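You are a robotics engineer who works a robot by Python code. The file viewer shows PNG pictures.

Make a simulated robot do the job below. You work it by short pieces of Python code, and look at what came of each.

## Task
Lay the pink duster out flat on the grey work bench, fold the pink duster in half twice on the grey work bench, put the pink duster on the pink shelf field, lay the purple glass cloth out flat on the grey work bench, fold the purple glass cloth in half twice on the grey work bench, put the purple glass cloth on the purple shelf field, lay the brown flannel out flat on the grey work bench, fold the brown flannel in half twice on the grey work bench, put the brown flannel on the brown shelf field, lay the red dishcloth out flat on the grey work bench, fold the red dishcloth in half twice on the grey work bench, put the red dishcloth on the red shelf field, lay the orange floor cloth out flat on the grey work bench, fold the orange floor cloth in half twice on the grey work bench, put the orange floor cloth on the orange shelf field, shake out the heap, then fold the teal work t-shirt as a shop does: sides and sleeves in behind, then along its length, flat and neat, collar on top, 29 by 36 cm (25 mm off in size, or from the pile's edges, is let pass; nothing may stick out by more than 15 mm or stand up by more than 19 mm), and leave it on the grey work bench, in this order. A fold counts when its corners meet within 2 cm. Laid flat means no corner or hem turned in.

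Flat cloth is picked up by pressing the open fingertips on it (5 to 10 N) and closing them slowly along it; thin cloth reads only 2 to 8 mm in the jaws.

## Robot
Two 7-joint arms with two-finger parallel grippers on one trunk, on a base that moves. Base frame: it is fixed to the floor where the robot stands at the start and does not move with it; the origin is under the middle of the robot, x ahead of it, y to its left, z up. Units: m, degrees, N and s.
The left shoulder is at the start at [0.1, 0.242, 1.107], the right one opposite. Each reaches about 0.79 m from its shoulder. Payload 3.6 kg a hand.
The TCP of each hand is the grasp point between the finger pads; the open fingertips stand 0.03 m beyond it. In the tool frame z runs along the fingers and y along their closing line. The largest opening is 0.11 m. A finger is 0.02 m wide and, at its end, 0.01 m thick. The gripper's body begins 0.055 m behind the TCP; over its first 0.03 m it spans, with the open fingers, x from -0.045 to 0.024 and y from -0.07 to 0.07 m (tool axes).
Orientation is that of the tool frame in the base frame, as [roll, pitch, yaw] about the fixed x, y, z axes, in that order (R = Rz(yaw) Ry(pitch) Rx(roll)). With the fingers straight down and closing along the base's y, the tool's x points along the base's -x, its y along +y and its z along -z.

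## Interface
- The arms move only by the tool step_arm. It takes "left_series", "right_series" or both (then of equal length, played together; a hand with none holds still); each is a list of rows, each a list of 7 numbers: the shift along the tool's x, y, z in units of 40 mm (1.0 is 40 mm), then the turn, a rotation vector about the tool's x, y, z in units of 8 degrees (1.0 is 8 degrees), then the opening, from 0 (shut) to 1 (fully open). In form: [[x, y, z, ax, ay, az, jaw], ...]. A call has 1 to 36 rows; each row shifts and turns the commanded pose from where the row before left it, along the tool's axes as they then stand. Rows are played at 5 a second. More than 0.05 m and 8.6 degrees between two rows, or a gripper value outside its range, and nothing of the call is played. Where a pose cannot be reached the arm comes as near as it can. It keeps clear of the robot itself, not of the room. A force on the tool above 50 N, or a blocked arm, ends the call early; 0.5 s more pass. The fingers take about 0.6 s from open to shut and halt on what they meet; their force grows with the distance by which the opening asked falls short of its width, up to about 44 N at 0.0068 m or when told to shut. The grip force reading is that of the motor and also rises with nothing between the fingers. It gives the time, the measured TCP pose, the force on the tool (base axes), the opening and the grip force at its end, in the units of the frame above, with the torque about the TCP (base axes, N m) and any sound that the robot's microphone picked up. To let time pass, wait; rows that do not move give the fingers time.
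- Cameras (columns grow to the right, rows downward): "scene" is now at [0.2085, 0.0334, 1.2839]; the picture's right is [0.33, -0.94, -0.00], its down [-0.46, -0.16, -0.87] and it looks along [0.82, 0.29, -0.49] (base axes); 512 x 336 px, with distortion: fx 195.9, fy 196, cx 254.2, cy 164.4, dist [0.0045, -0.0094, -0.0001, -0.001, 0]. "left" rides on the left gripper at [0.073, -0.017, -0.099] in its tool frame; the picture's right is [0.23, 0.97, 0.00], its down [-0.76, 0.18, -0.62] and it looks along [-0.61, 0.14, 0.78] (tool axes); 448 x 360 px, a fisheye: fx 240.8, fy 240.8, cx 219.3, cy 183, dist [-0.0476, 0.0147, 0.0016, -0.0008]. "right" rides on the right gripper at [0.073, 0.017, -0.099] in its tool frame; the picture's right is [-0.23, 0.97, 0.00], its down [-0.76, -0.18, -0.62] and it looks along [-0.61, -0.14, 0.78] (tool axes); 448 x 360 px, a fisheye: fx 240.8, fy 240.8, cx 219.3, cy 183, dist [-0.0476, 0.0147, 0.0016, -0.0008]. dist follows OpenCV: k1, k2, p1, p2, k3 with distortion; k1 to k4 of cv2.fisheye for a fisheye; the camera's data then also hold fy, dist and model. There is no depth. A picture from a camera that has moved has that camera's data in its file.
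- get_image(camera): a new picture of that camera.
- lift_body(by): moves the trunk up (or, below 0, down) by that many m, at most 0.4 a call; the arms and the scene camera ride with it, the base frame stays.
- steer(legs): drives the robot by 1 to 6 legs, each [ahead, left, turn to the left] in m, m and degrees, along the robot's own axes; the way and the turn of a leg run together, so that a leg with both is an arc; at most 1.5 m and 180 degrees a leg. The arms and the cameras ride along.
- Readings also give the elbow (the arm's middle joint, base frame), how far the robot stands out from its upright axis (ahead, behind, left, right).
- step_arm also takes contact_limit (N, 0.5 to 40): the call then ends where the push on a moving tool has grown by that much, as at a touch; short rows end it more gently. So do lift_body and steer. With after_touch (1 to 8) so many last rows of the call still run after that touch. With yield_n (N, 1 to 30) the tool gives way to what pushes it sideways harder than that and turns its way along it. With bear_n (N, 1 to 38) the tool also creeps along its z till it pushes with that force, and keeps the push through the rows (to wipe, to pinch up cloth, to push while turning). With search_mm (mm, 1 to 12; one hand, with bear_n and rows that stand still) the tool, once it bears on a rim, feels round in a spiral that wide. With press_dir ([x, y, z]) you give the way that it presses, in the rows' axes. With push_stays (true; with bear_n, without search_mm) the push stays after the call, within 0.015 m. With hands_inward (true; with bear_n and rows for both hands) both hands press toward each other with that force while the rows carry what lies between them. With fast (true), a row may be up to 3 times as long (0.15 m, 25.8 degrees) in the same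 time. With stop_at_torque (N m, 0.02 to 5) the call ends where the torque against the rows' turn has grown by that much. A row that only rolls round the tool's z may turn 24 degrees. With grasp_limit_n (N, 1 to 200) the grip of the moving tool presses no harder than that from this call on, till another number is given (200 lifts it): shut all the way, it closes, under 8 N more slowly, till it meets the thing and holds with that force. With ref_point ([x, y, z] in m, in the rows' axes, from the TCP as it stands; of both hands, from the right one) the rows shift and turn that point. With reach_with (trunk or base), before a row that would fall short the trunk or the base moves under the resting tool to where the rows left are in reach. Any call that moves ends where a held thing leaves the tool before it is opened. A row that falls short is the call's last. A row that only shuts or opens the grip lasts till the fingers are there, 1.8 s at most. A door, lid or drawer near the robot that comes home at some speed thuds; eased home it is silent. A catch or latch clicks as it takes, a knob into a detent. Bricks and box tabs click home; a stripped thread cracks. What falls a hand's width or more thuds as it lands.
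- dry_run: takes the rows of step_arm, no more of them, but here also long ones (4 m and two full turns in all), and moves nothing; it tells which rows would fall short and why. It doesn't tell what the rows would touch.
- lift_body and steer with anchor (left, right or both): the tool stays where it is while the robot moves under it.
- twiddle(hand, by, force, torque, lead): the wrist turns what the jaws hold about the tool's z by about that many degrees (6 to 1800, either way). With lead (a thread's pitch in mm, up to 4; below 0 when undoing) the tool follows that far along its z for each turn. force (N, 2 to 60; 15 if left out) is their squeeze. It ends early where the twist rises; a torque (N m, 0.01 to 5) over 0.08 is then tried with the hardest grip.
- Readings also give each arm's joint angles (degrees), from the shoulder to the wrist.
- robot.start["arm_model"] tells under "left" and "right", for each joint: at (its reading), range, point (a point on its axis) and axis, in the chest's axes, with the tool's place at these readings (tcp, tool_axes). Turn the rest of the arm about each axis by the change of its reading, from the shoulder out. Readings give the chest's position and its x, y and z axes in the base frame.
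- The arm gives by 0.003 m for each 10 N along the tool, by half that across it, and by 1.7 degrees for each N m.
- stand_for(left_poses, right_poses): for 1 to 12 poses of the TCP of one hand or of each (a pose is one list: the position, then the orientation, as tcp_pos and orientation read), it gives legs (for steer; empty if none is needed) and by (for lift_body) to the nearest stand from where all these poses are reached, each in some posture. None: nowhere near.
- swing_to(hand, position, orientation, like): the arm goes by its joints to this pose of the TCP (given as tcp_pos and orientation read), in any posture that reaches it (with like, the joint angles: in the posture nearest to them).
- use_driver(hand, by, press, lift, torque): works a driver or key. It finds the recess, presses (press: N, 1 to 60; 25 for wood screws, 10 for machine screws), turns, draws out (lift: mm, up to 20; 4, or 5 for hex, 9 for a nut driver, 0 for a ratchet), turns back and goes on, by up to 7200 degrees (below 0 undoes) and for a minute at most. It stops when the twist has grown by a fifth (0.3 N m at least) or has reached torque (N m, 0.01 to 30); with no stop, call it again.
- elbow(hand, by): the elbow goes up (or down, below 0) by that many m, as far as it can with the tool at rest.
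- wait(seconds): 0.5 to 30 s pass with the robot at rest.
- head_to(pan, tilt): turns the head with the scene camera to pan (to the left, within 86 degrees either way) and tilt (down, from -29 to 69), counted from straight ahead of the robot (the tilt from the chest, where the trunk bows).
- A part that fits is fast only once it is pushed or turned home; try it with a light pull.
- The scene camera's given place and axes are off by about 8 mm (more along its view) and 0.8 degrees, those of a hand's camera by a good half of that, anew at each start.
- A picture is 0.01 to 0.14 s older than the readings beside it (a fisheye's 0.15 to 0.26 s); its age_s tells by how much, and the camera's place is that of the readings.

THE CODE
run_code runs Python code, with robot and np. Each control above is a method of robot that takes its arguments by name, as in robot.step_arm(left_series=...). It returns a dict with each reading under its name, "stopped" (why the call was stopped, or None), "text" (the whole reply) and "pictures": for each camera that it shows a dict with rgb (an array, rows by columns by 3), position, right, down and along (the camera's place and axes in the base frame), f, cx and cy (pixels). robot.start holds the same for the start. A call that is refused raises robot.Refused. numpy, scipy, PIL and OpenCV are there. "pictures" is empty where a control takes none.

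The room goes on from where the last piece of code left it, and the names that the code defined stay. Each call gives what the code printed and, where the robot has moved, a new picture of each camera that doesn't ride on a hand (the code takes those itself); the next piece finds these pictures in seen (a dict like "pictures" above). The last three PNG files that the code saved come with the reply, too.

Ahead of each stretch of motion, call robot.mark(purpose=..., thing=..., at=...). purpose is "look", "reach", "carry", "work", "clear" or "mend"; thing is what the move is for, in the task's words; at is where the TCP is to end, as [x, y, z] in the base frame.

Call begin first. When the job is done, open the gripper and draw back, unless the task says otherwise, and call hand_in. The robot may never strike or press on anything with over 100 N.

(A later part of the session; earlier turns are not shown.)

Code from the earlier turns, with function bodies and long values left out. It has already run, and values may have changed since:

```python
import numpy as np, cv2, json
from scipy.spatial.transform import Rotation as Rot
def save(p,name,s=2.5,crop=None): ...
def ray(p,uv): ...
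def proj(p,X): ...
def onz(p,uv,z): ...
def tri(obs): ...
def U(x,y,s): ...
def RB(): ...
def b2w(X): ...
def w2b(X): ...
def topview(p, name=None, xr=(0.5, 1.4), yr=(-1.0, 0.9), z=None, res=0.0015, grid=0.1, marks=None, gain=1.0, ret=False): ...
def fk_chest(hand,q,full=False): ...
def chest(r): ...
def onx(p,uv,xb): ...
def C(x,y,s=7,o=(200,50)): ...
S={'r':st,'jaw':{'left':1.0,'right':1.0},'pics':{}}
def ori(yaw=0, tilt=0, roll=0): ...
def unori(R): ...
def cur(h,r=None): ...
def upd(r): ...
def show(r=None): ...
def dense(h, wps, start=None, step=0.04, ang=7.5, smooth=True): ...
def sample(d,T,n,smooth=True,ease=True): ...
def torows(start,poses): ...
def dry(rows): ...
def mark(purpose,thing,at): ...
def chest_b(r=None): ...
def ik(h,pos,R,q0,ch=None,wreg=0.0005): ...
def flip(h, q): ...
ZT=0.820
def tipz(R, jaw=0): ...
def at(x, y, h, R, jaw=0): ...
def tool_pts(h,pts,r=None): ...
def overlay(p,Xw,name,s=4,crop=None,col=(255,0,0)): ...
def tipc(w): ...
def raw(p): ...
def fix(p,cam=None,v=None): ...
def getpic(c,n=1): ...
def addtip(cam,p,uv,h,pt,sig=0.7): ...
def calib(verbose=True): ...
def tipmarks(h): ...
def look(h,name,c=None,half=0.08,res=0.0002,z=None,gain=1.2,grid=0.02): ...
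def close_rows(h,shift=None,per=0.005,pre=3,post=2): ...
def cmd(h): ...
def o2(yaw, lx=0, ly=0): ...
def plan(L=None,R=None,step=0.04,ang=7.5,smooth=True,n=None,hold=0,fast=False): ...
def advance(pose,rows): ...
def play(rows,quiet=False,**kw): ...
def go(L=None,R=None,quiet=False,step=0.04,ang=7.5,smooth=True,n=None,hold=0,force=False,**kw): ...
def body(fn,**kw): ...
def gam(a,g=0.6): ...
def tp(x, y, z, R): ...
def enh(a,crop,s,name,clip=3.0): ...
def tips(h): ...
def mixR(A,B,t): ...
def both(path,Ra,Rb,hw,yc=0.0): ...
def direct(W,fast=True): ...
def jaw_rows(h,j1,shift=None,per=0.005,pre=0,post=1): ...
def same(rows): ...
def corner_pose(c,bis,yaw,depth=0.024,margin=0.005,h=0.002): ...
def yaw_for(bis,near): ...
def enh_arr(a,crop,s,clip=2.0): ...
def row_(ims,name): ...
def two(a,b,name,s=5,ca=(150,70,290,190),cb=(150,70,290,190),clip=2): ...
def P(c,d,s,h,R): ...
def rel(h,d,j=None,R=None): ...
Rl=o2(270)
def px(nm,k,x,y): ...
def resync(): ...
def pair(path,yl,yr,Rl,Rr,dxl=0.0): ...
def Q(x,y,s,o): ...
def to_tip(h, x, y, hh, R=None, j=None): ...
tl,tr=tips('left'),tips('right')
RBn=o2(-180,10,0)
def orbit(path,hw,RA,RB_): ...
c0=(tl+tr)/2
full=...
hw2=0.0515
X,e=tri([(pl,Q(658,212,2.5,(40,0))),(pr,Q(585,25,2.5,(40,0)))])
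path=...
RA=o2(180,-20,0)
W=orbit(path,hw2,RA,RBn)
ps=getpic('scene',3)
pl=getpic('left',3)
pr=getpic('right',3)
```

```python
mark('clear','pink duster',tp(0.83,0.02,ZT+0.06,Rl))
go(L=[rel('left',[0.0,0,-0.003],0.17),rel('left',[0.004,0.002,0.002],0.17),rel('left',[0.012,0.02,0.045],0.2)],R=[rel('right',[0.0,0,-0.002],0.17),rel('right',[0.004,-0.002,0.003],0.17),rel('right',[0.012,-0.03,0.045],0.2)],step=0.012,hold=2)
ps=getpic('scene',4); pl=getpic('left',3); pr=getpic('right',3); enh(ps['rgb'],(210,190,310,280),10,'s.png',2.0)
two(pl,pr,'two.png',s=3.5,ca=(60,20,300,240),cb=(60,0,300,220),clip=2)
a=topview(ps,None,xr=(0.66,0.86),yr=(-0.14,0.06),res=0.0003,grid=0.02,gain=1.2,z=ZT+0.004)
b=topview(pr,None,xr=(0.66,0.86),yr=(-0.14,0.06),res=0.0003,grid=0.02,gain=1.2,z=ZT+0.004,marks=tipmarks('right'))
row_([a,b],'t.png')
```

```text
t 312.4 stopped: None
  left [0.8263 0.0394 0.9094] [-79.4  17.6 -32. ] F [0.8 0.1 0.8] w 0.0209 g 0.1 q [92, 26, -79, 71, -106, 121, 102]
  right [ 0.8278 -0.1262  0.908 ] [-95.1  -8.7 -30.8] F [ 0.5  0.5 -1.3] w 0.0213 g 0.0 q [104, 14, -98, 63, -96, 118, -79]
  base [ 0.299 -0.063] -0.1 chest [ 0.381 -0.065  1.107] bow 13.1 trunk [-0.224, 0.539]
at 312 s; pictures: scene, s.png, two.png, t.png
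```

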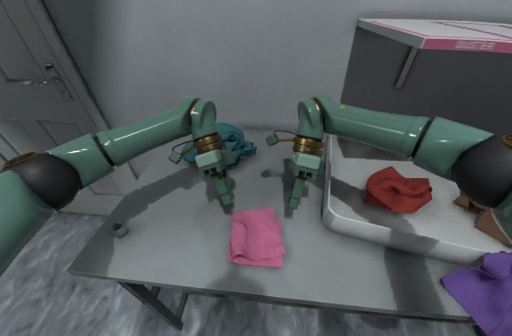

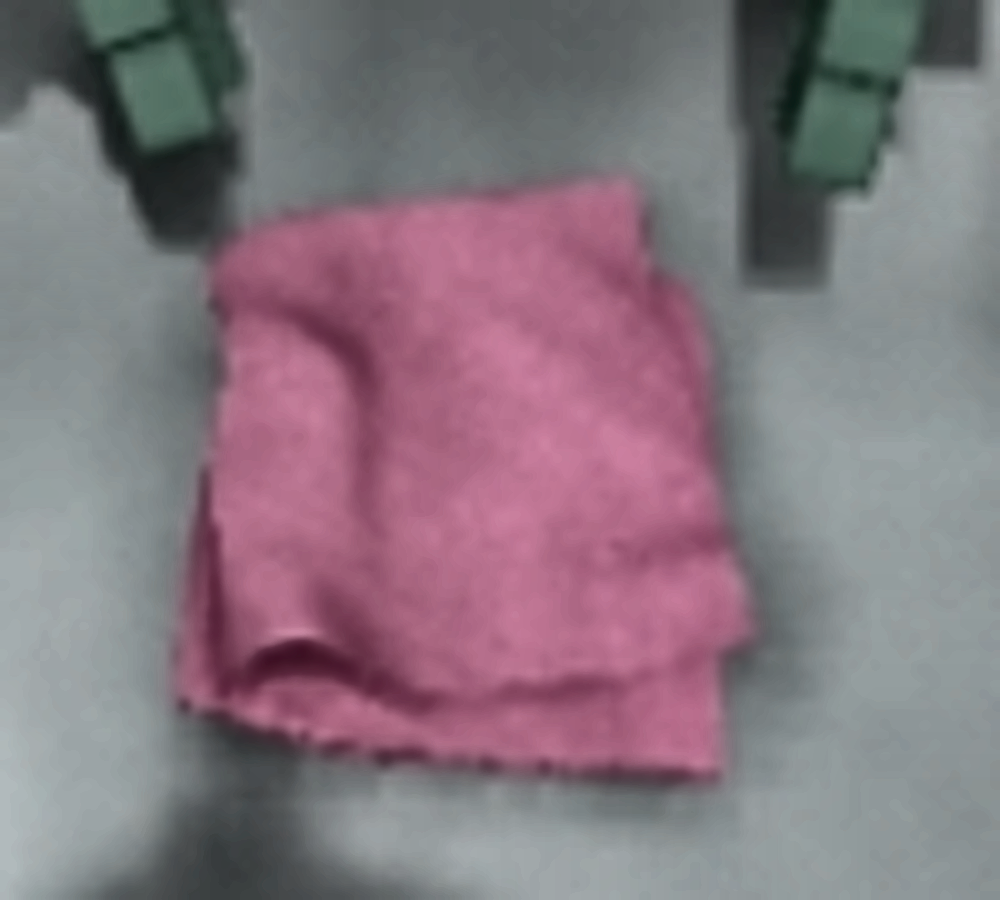

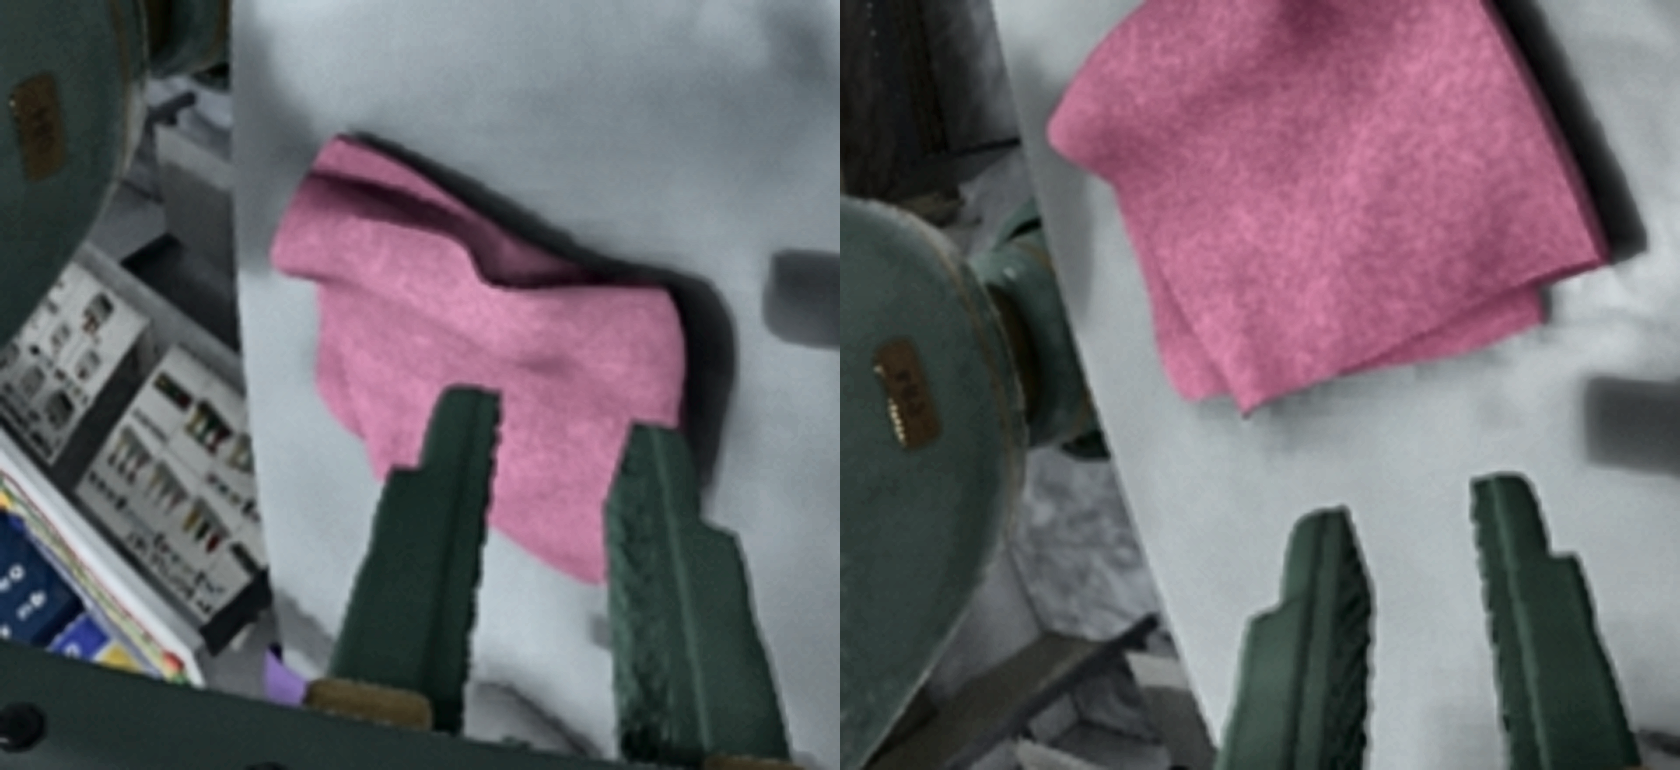

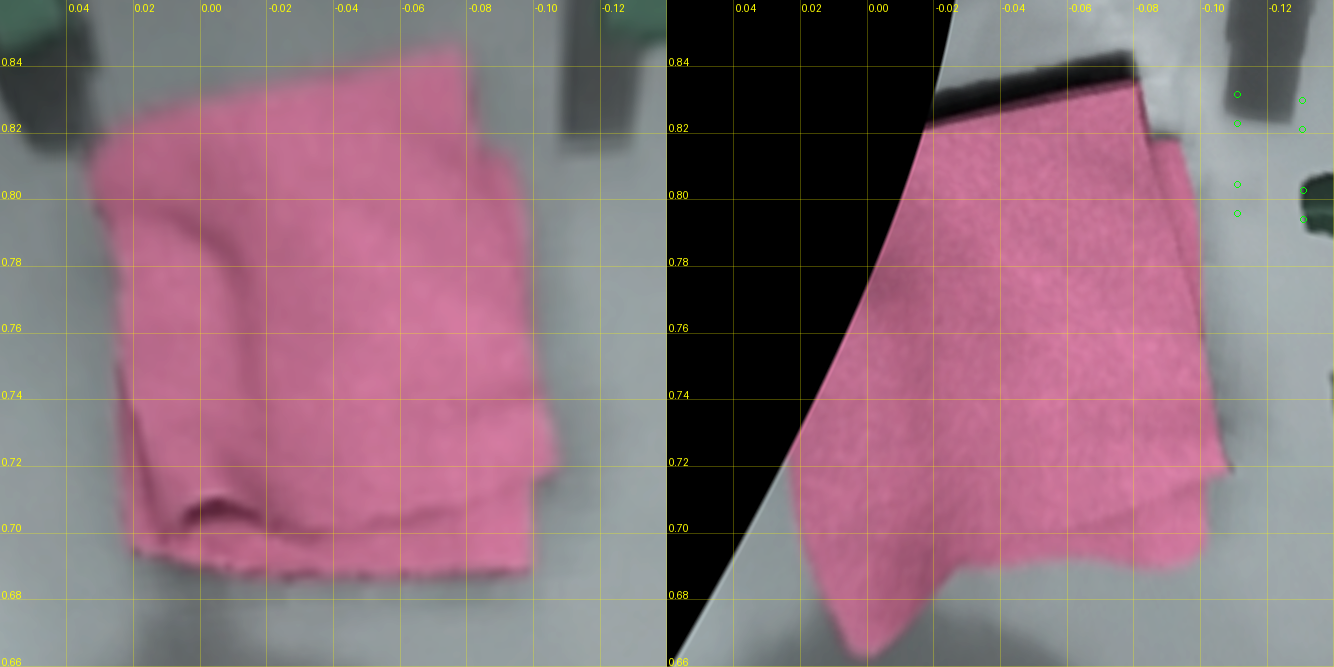

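```python
oS=(210,190); oR=(60,0); oL=(60,20)
for nm,obs in {'outer ridge end':[(ps,Q(632,178,10,oS)),(pr,Q(1603-840,262,3.5,oR))],'inner ridge end':[(ps,Q(690,283,10,oS)),(pr,Q(1543-840,320,3.5,oR))],'C':[(ps,Q(752,637,10,oS)),(pr,Q(1248-840,415,3.5,oR))],'inner corner':[(ps,Q(724,775,10,oS)),(pr,Q(1178-840,398,3.5,oR))],'arch':[(ps,Q(300,640,10,oS)),(pr,Q(1048-840,130,3.5,oR)),(pl,Q(272,262,3.5,oL))],'leftnear':[(ps,Q(175,700,10,oS)),(pl,Q(338,135,3.5,oL))],'centre corner':[(ps,Q(210,280,10,oS)),(pl,Q(668,288,3.5,oL))]}.items():
    X,e=tri(obs); print(nm,w2b(X).round(4),np.round(e,1))
enh(pr['rgb'],(190,40,300,130),9,'r.png',2.5)
```

```text
outer ridge end [ 0.8385 -0.079   0.8344] [0.5 2. ]
inner ridge end [ 0.8162 -0.0938  0.82  ] [0.1 0.3]
C [ 0.7203 -0.1081  0.8236] [0.5 1.1]
inner corner [ 0.6901 -0.1004  0.8221] [0.2 0.3]
arch [ 0.7003 -0.0087  0.8508] [1.  0.7 2.3]
leftnear [0.6967 0.0198 0.8237] [1.  1.9]
centre corner [0.802  0.0313 0.8287] [0.5 1.6]
at 312 s; pictures: r.png
```

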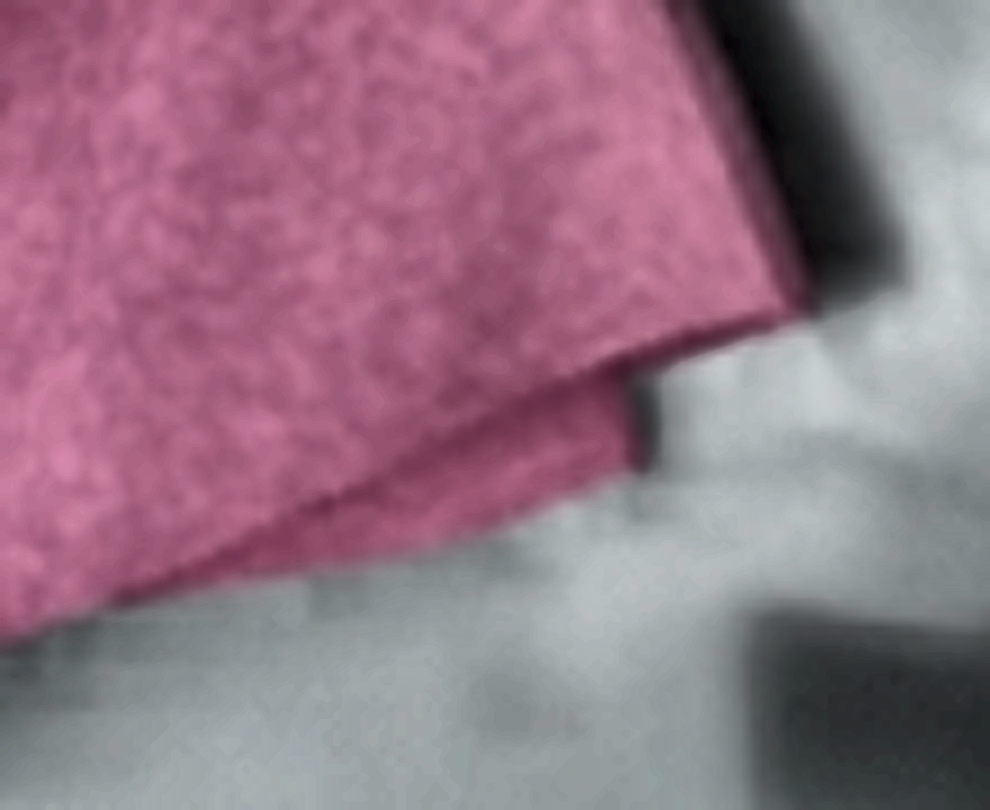

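```python
Rr=o2(-88,0,0); Rl=o2(280,0,-38)
mark('mend','pink duster',at(0.805,-0.1,0.003,Rr))
W=dict(L=[(at(0.845,0.0,0.05,Rl),Rl,0.05),(at(0.845,-0.028,0.03,Rl),Rl,0.0)],R=[(at(0.808,-0.104,0.045,Rr),Rr,0.05),(at(0.805,-0.101,0.022,Rr),Rr,0.0)])
go(**W,step=0.03,hold=1)
ps=getpic('scene',3); save(ps,'s.png',2.5)
pr=look('right','r.png',c=(0.81,-0.07),half=0.07,res=0.00018,z=ZT+0.004,grid=0.01)
```

```text
t 314.2 stopped: None
  left [ 0.8446 -0.0117  0.8778] [-77.1  37.4  -8.2] F [ 0.3 -0.1 -0.6] w 0.0 g 33.7 q [74, 32, -63, 92, -115, 84, 127]
  right [ 0.8047 -0.1004  0.869 ] [-88.   -0.5  -0.3] F [-0.1  0.3  0.7] w 0.0 g 33.9 q [103, 17, -99, 93, -119, 97, -46]
  base [ 0.299 -0.063] -0.1 chest [ 0.381 -0.064  1.11 ] bow 13.0 trunk [-0.224, 0.539]
at 314 s; pictures: scene, s.png, r.png
```

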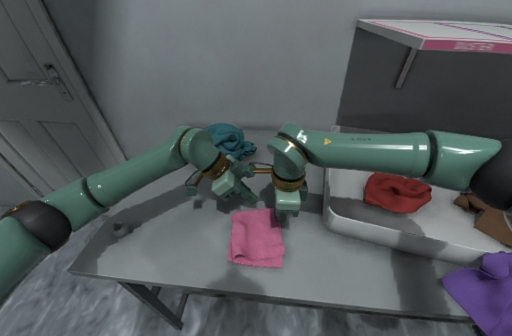

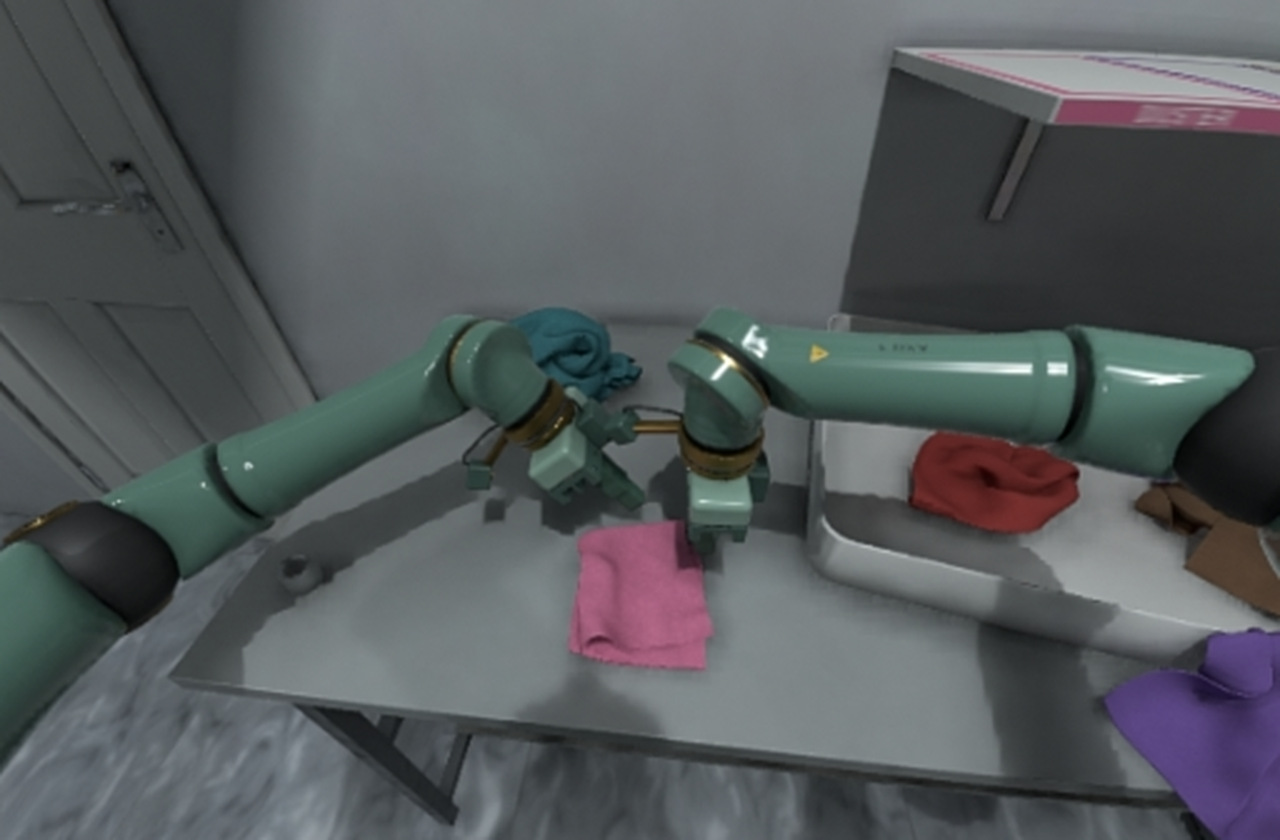

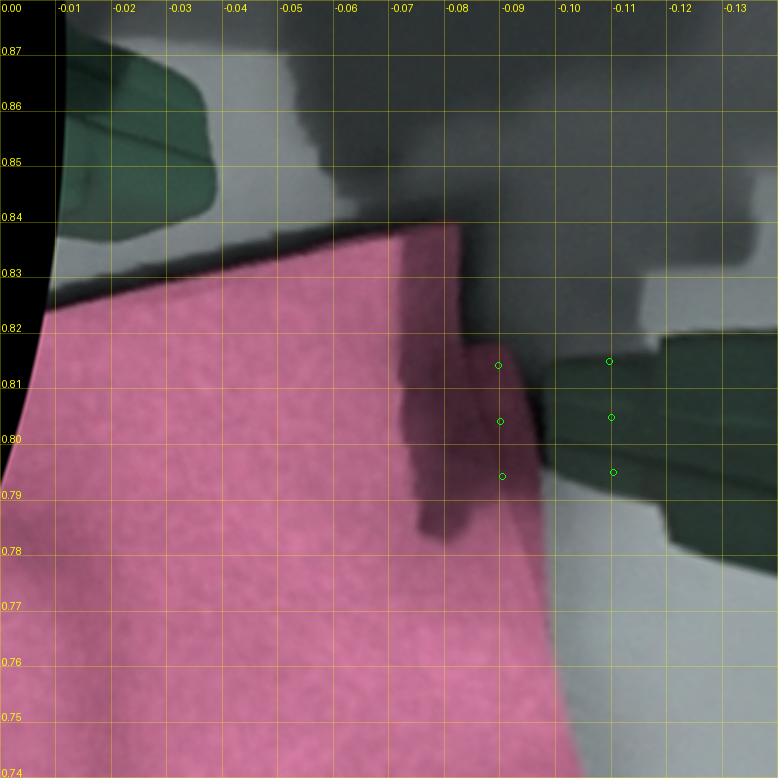

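```python
go(L=[to_tip('left',0.843,-0.03,0.003)],R=[to_tip('right',0.811,-0.0975,0.003)],step=0.015,quiet=True)
def drag_rows(h,d,n,pre=2,post=1):
    R=cur(h)[1]; j=S['jaw'][h]; v=R.T@np.array([d[0],d[1],0])/n/0.04
    return [[0,0,0,0,0,0,j]]*pre+[[*map(float,v),0,0,0,j]]*n+[[0,0,0,0,0,0,j]]*post
play({'right':drag_rows('right',(0.021,0.001),5,pre=3)},bear_n=3)
ps=getpic('scene',4); enh(ps['rgb'],(210,190,310,280),10,'s.png',2.0)
pr=look('right','r.png',c=(0.78,-0.06),half=0.10,res=0.00022,z=ZT+0.004,grid=0.01)
```

```text
t 317.1 stopped: None
  left [ 0.8421 -0.0099  0.8543] [-77.1  37.4  -8.1] F [-0.2 -0.4  1. ] w 0.0 g 33.9 q [72, 31, -64, 92, -115, 82, 126]
  right [ 0.8317 -0.0984  0.8536] [-88.1  -0.3  -0.5] F [-0.4 -0.3  2.5] w 0.0 g 34.2 q [102, 14, -100, 84, -118, 96, -51]
  base [ 0.299 -0.063] -0.1 chest [ 0.381 -0.064  1.11 ] bow 13.0 trunk [-0.224, 0.539]
at 317 s; pictures: scene, s.png, r.png
```

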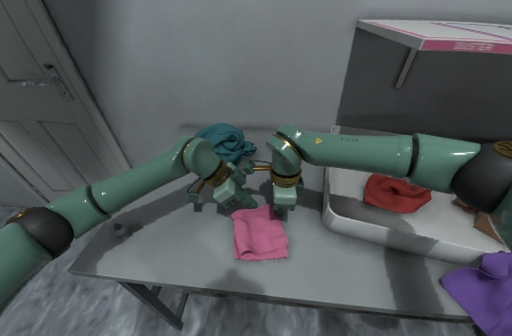

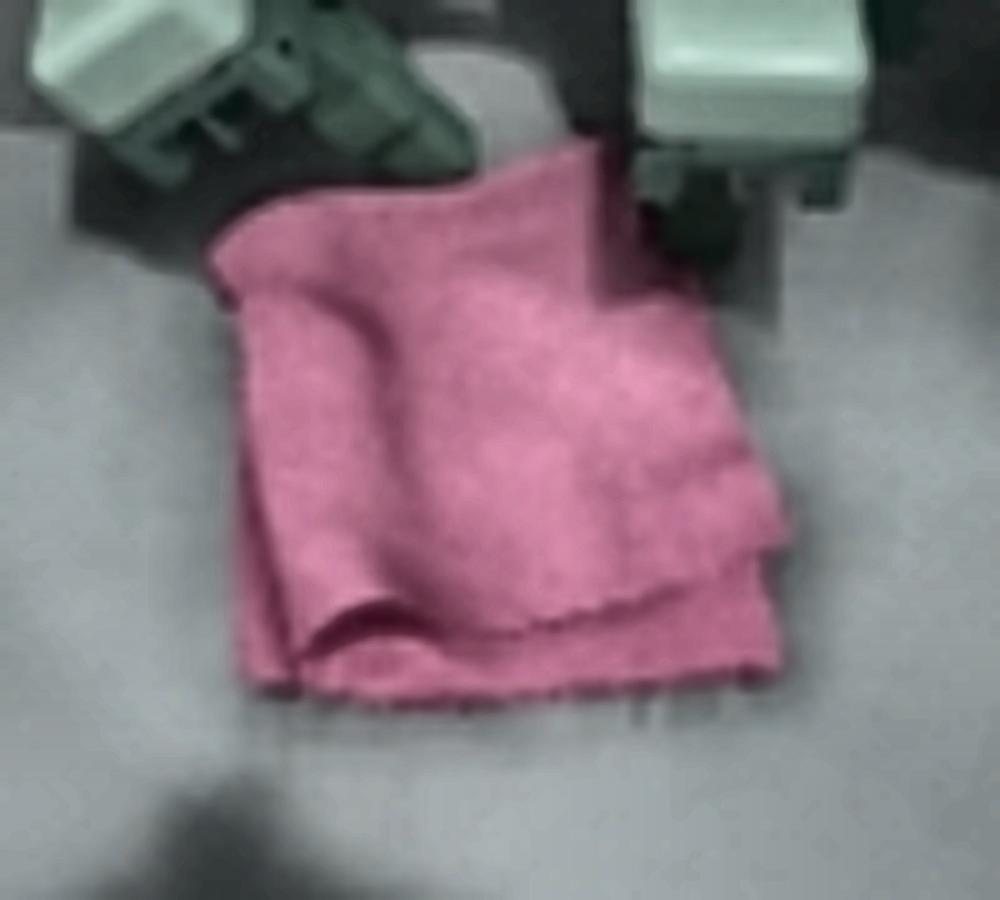

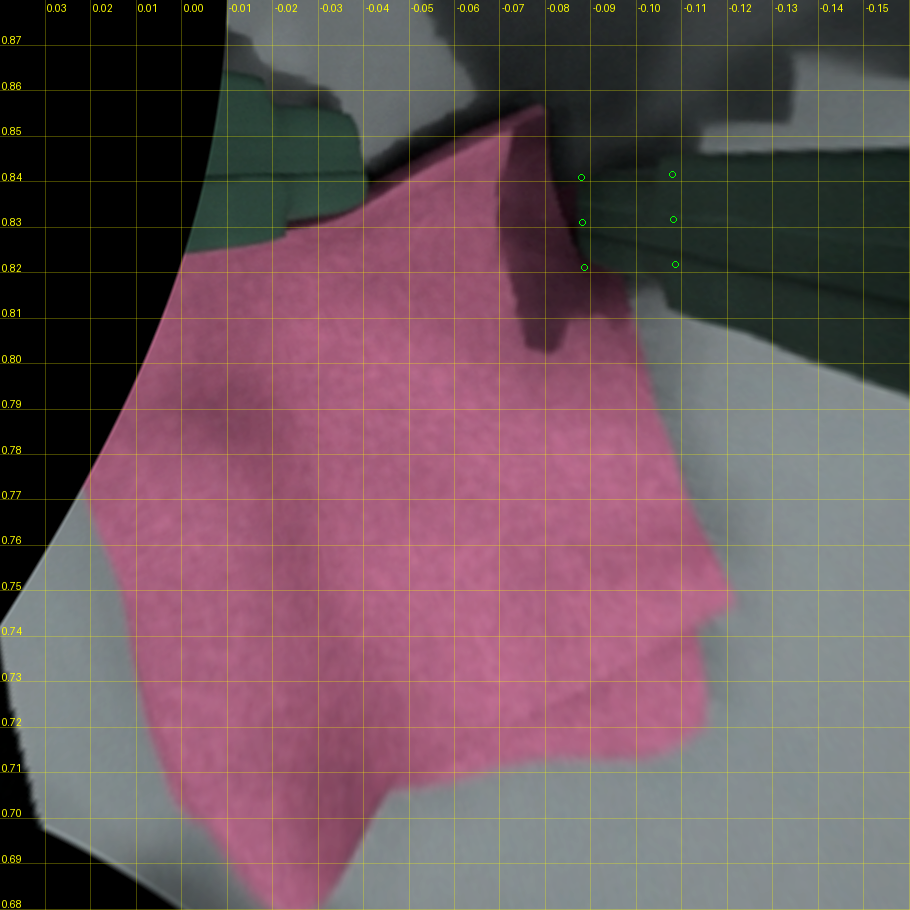

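```python
Rr=o2(-75,0,0); Rl=o2(280,0,-14); j=0.026/0.11
mark('mend','pink duster',at(0.83,-0.1,0.003,Rr))
go(L=[rel('left',[0.006,0.012,0.02]),(at(0.81,0.03,0.04,Rl),Rl,j)],R=[rel('right',[0,-0.002,0.012]),(at(0.83,-0.103,0.025,Rr),Rr,j)],step=0.025,hold=1)
ps=getpic('scene',4); pl=getpic('left',3); pr=getpic('right',3)
a=topview(pl,None,xr=(0.75,0.88),yr=(-0.05,0.08),res=0.0002,grid=0.01,gain=1.4,z=ZT+0.006,marks=tipmarks('left'))
b=topview(pr,None,xr=(0.75,0.88),yr=(-0.14,-0.01),res=0.0002,grid=0.01,gain=1.4,z=ZT+0.004,marks=tipmarks('right'))
row_([a,b],'two.png'); enh(ps['rgb'],(210,190,310,280),8,'s.png',2.0)
```

```text
t 318.9 stopped: None
  left [0.8089 0.0363 0.8876] [-79.6  13.8  -2.7] F [-0.1 -0.2 -0.7] w 0.0257 g 0.1 q [88, 35, -76, 102, -127, 102, 134]
  right [ 0.8294 -0.1025  0.8731] [-75.    0.1  -0.1] F [-0.5  0.2 -0.2] w 0.0262 g 0.0 q [105, 15, -101, 86, -116, 96, -64]
  base [ 0.299 -0.063] -0.1 chest [ 0.381 -0.064  1.11 ] bow 13.0 trunk [-0.224, 0.539]
at 319 s; pictures: scene, two.png, s.png
```

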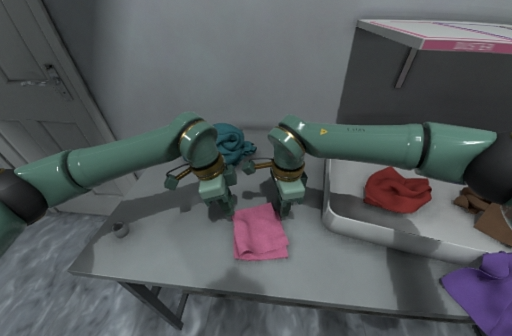

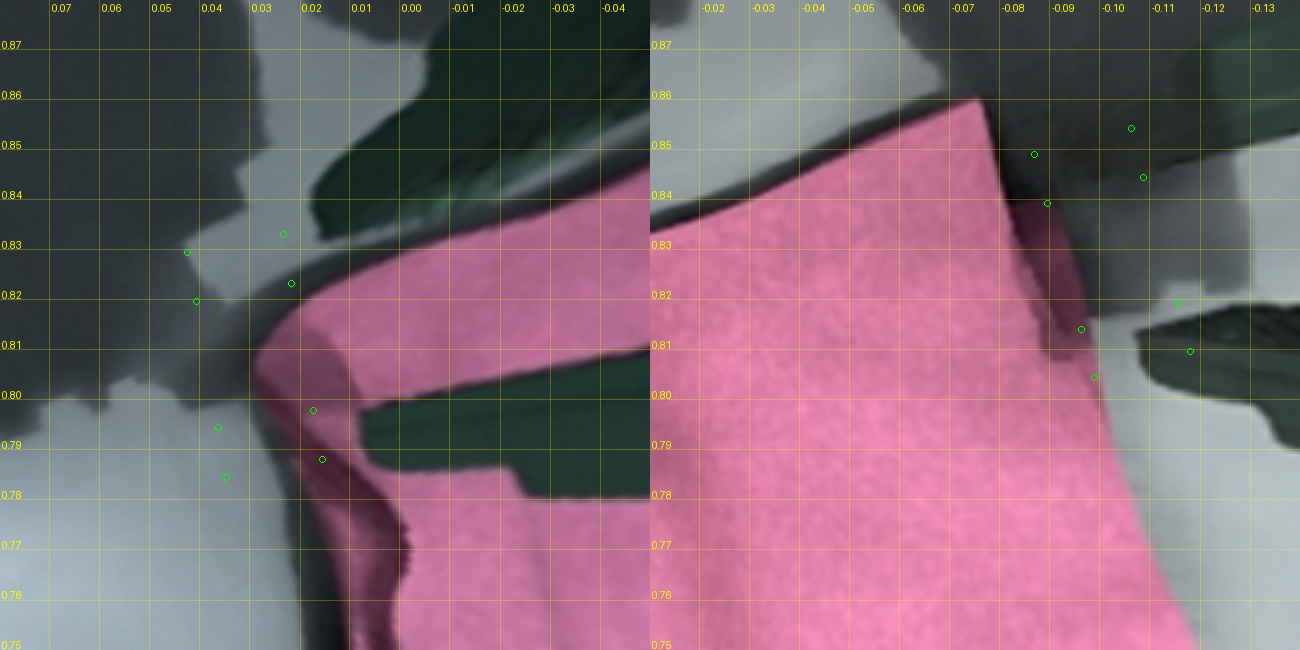

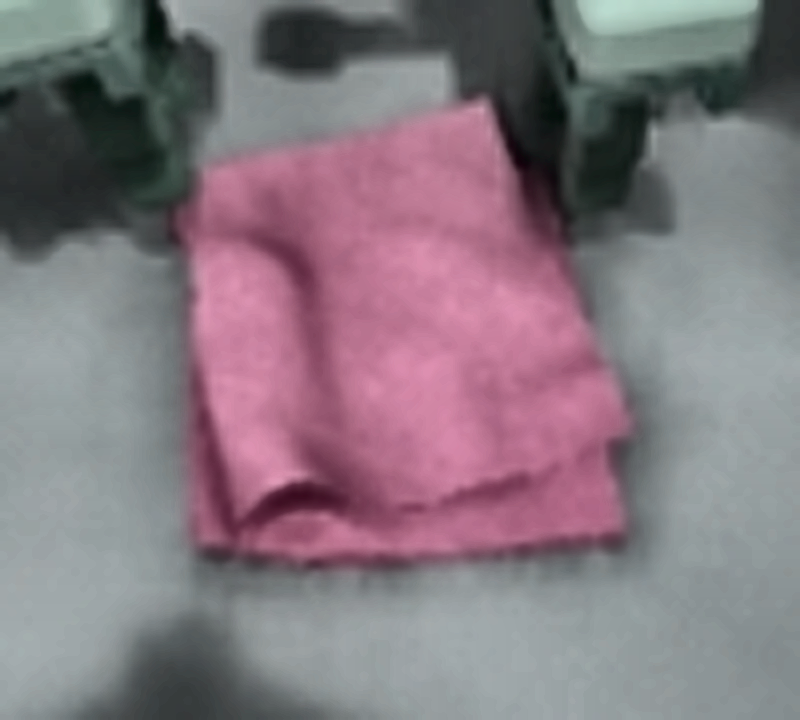

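```python
mark('mend','pink duster',at(0.8335,-0.0952,0.003,Rr))
go(R=[to_tip('right',0.8335,-0.0952,0.003,j=0.025/0.11)],L=[rel('left',[0,0.008,0])],step=0.015,quiet=True)
play({'right':close_rows('right',pre=3,post=2,per=0.004)},bear_n=6)
ps=getpic('scene',4); pr=getpic('right',3)
topview(pr,'r.png',xr=(0.70,0.88),yr=(-0.14,0.03),res=0.0002,grid=0.01,gain=1.4,z=ZT+0.004,marks=tipmarks('right'))
enh(pr['rgb'],(130,60,310,200),5,'r2.png',2.0)
```

```text
t 327.0 stopped: stopped in row 6 (right hand): the held thing left the tool; the commanded pose is now the measured one
  left [0.8101 0.0448 0.8897] [-79.6  13.9  -2.7] F [-0.2  0.3 -0.8] w 0.0257 g 0.1 q [88, 36, -76, 103, -126, 102, 133]
  right [ 0.8343 -0.0931  0.854 ] [-74.6  -0.2   0.1] F [ 0.3 -0.5  1.4] w 0.0151 g 0.1 q [103, 13, -101, 84, -117, 94, -64]
  base [ 0.299 -0.063] -0.1 chest [ 0.381 -0.064  1.11 ] bow 13.0 trunk [-0.223, 0.54]
  ! stopped in row 6 (right hand): the held thing left the tool; the commanded pose is now the measured one
at 327 s; pictures: scene, r.png, r2.png
```

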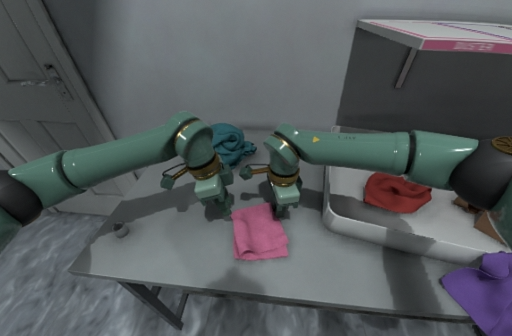

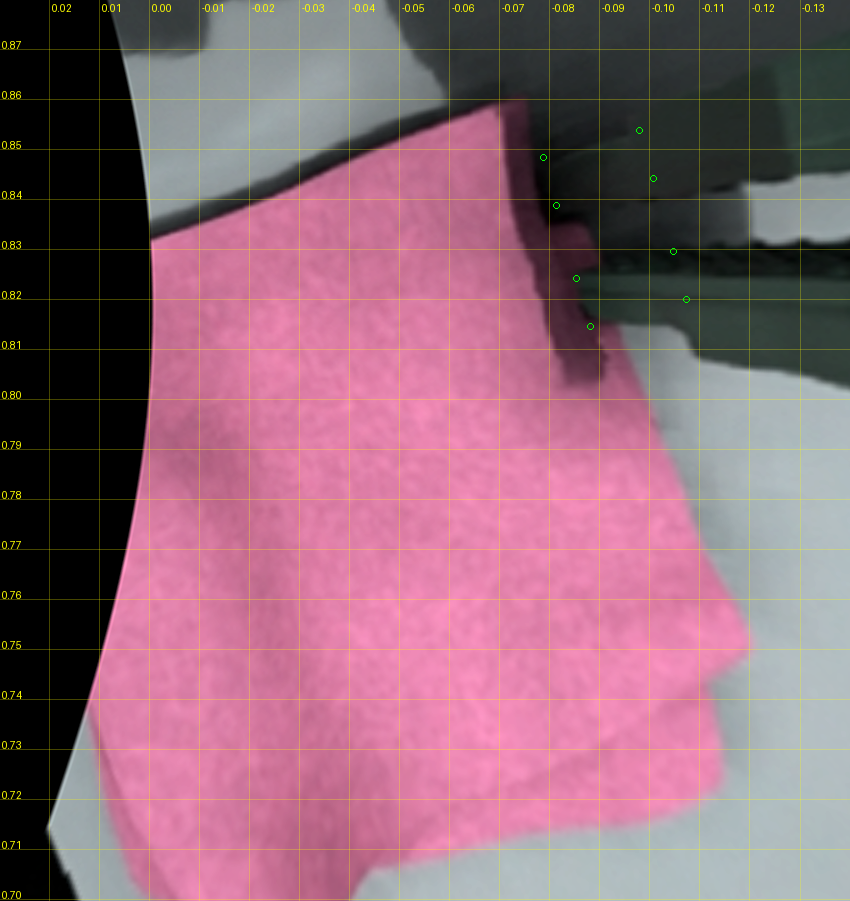

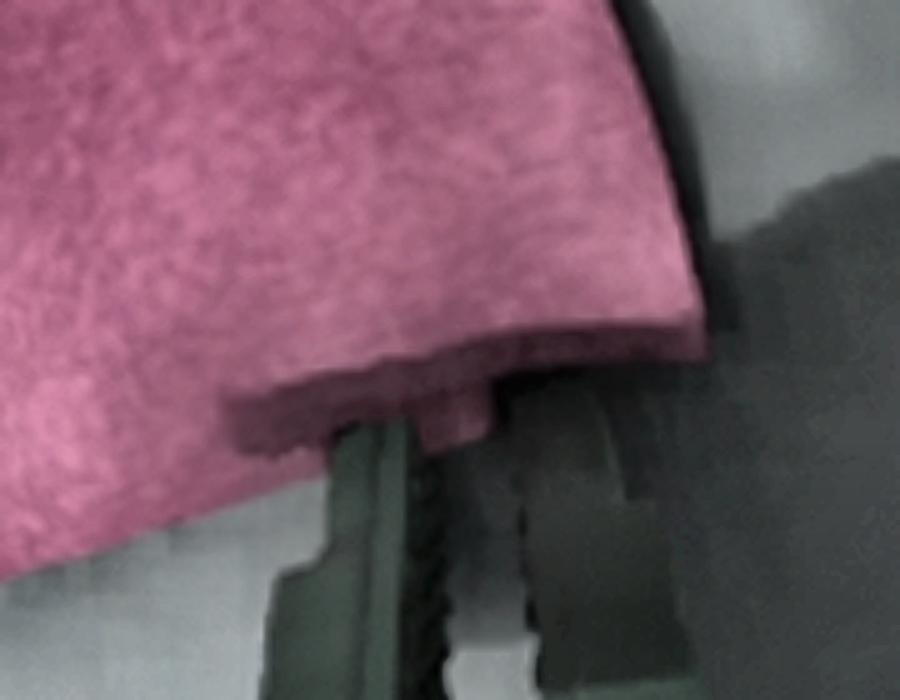

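```python
S['jaw']['right']=0.0151/0.11
play({'right':close_rows('right',pre=2,post=2,per=0.004)},bear_n=6)
pr=getpic('right',3)
enh(pr['rgb'],(130,60,310,200),5,'r2.png',2.0)
```

```text
t 329.6 stopped: None
  left [0.8099 0.0448 0.8898] [-79.6  13.9  -2.7] F [0.3 0.2 0.3] w 0.0257 g 0.1 q [88, 36, -76, 103, -126, 102, 133]
  right [ 0.8337 -0.0935  0.8529] [-74.4  -0.2   0.3] F [-0.3  0.3  5.6] w 0.0 g 34.3 q [103, 13, -101, 84, -117, 94, -63]
  base [ 0.299 -0.063] -0.1 chest [ 0.379 -0.065  1.11 ] bow 13.0 trunk [-0.223, 0.54]
at 330 s; pictures: scene, r2.png
```

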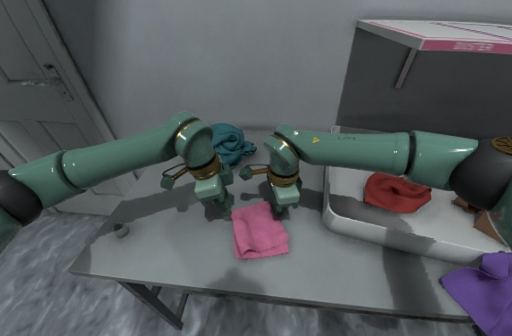

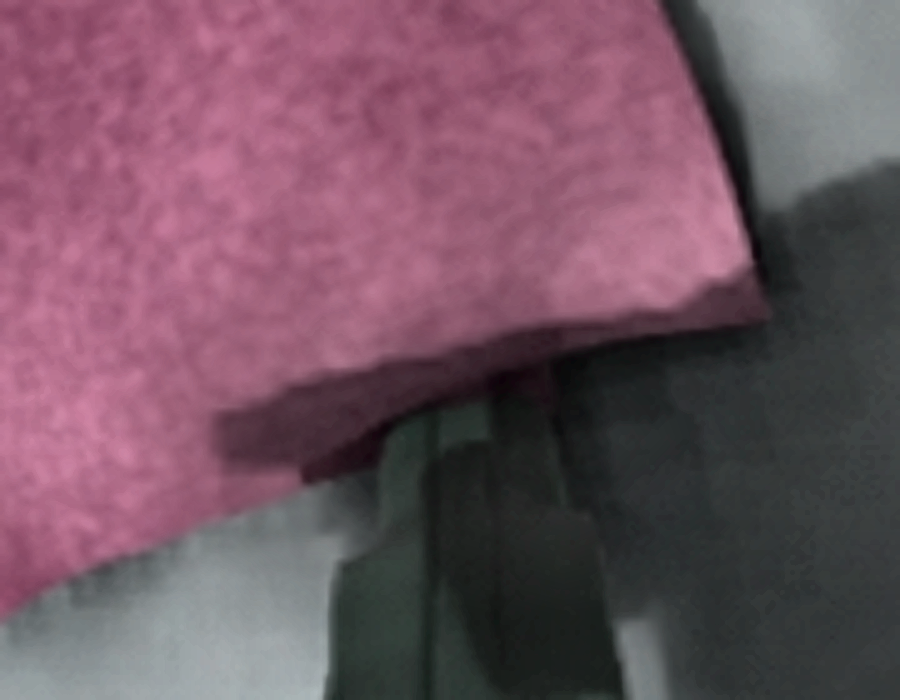

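```python
go(R=[rel('right',[0.002,-0.008,0.006],0.0),rel('right',[-0.004,-0.012,0.025],0.04/0.11)],step=0.02,hold=2,quiet=True)
ps=getpic('scene',4); pl=getpic('left',3); pr=getpic('right',4)
topview(pr,'r.png',xr=(0.70,0.88),yr=(-0.14,0.03),res=0.0002,grid=0.01,gain=1.4,z=ZT+0.004,marks=tipmarks('right'))
enh(pr['rgb'],(110,50,310,200),5,'r2.png',2.0); enh(ps['rgb'],(210,190,310,280),8,'s.png',2.0)
```

```text
at 331 s; pictures: scene, r.png, r2.png, s.png
```

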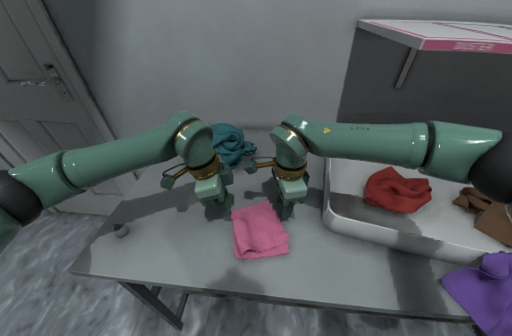

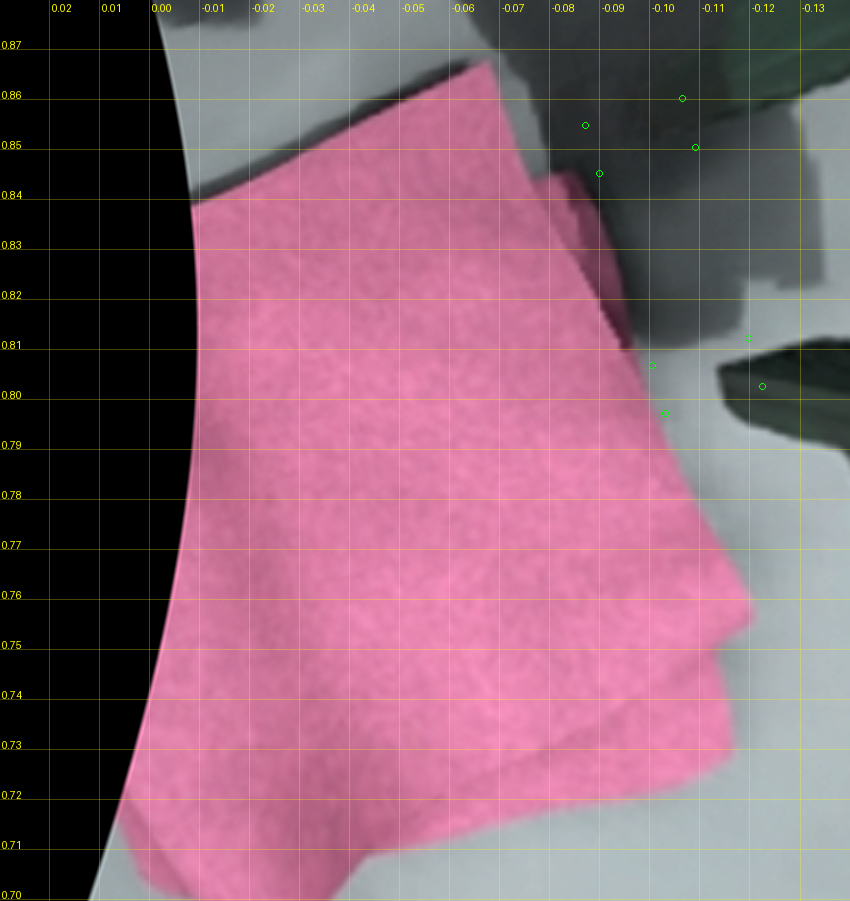

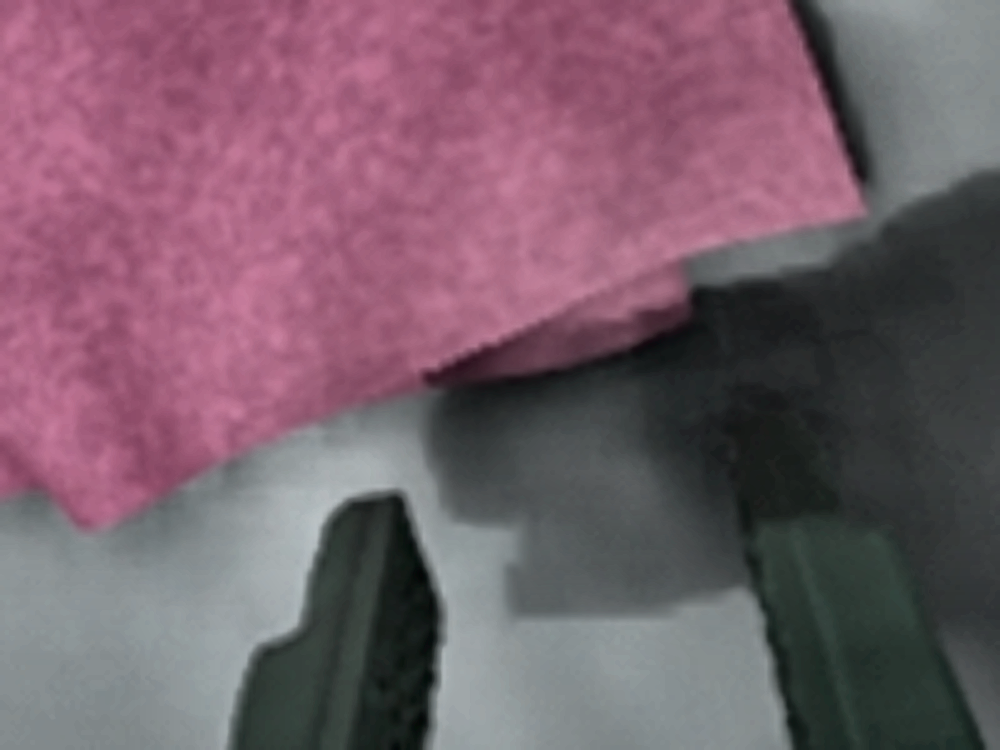

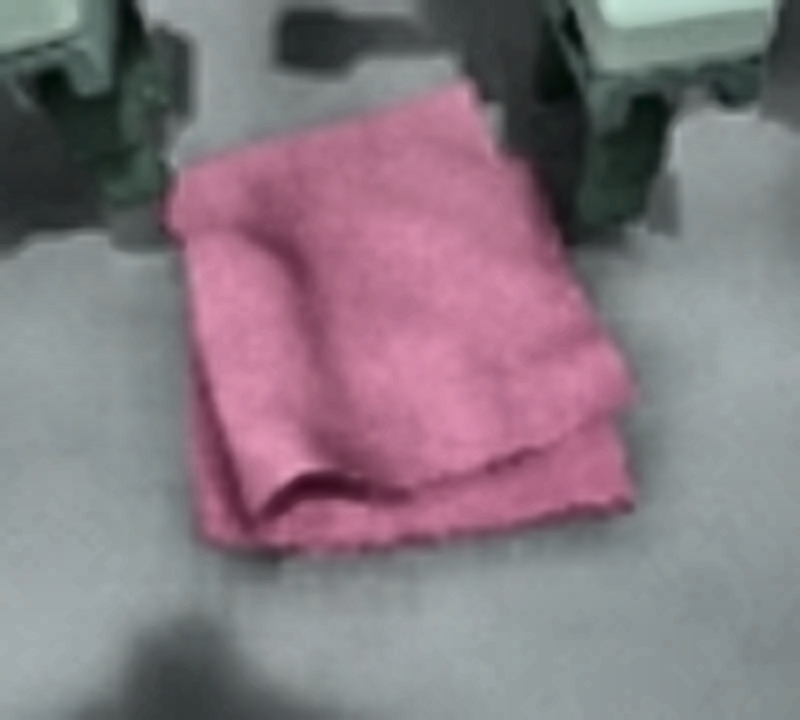

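```python
Rl=ori(296,45); Rr=o2(-68,0,0); print(Rl[:,2])
mark('mend','pink duster',at(0.842,-0.092,0.003,Rr))
W=dict(L=[(at(0.85,-0.005,0.05,ori(290,35)),ori(290,35),0.05),(at(0.877,-0.052,0.03,Rl),Rl,0.0)],R=[(at(0.835,-0.105,0.025,Rr),Rr,0.1),(at(0.841,-0.094,0.02,Rr),Rr,0.0)])
go(**W,step=0.03,hold=1)
ps=getpic('scene',3); save(ps,'s.png',5,(180,110,340,280))
pr=look('right','r.png',c=(0.84,-0.07),half=0.06,res=0.00015,z=ZT+0.004,grid=0.01)
pl=getpic('left',3); enh(pl['rgb'],(90,50,330,220),4,'l.png',2.0)
```

```text
[ 0.30997521 -0.63554337 -0.70710678]
t 332.8 stopped: None
  left [ 0.8681 -0.0329  0.8742] [-64.   45.2  -0.5] F [ 1.6  1.8 -0.4] w 0.0 g 34.1 q [67, 30, -59, 100, -132, 70, 153]
  right [ 0.8408 -0.0944  0.8671] [-68.1  -0.3  -0. ] F [-0.6 -1.9  1. ] w 0.0 g 34.2 q [105, 13, -102, 82, -115, 94, -72]
  base [ 0.299 -0.063] -0.1 chest [ 0.38  -0.065  1.11 ] bow 13.0 trunk [-0.223, 0.54]
at 333 s; pictures: scene, s.png, r.png, l.png
```

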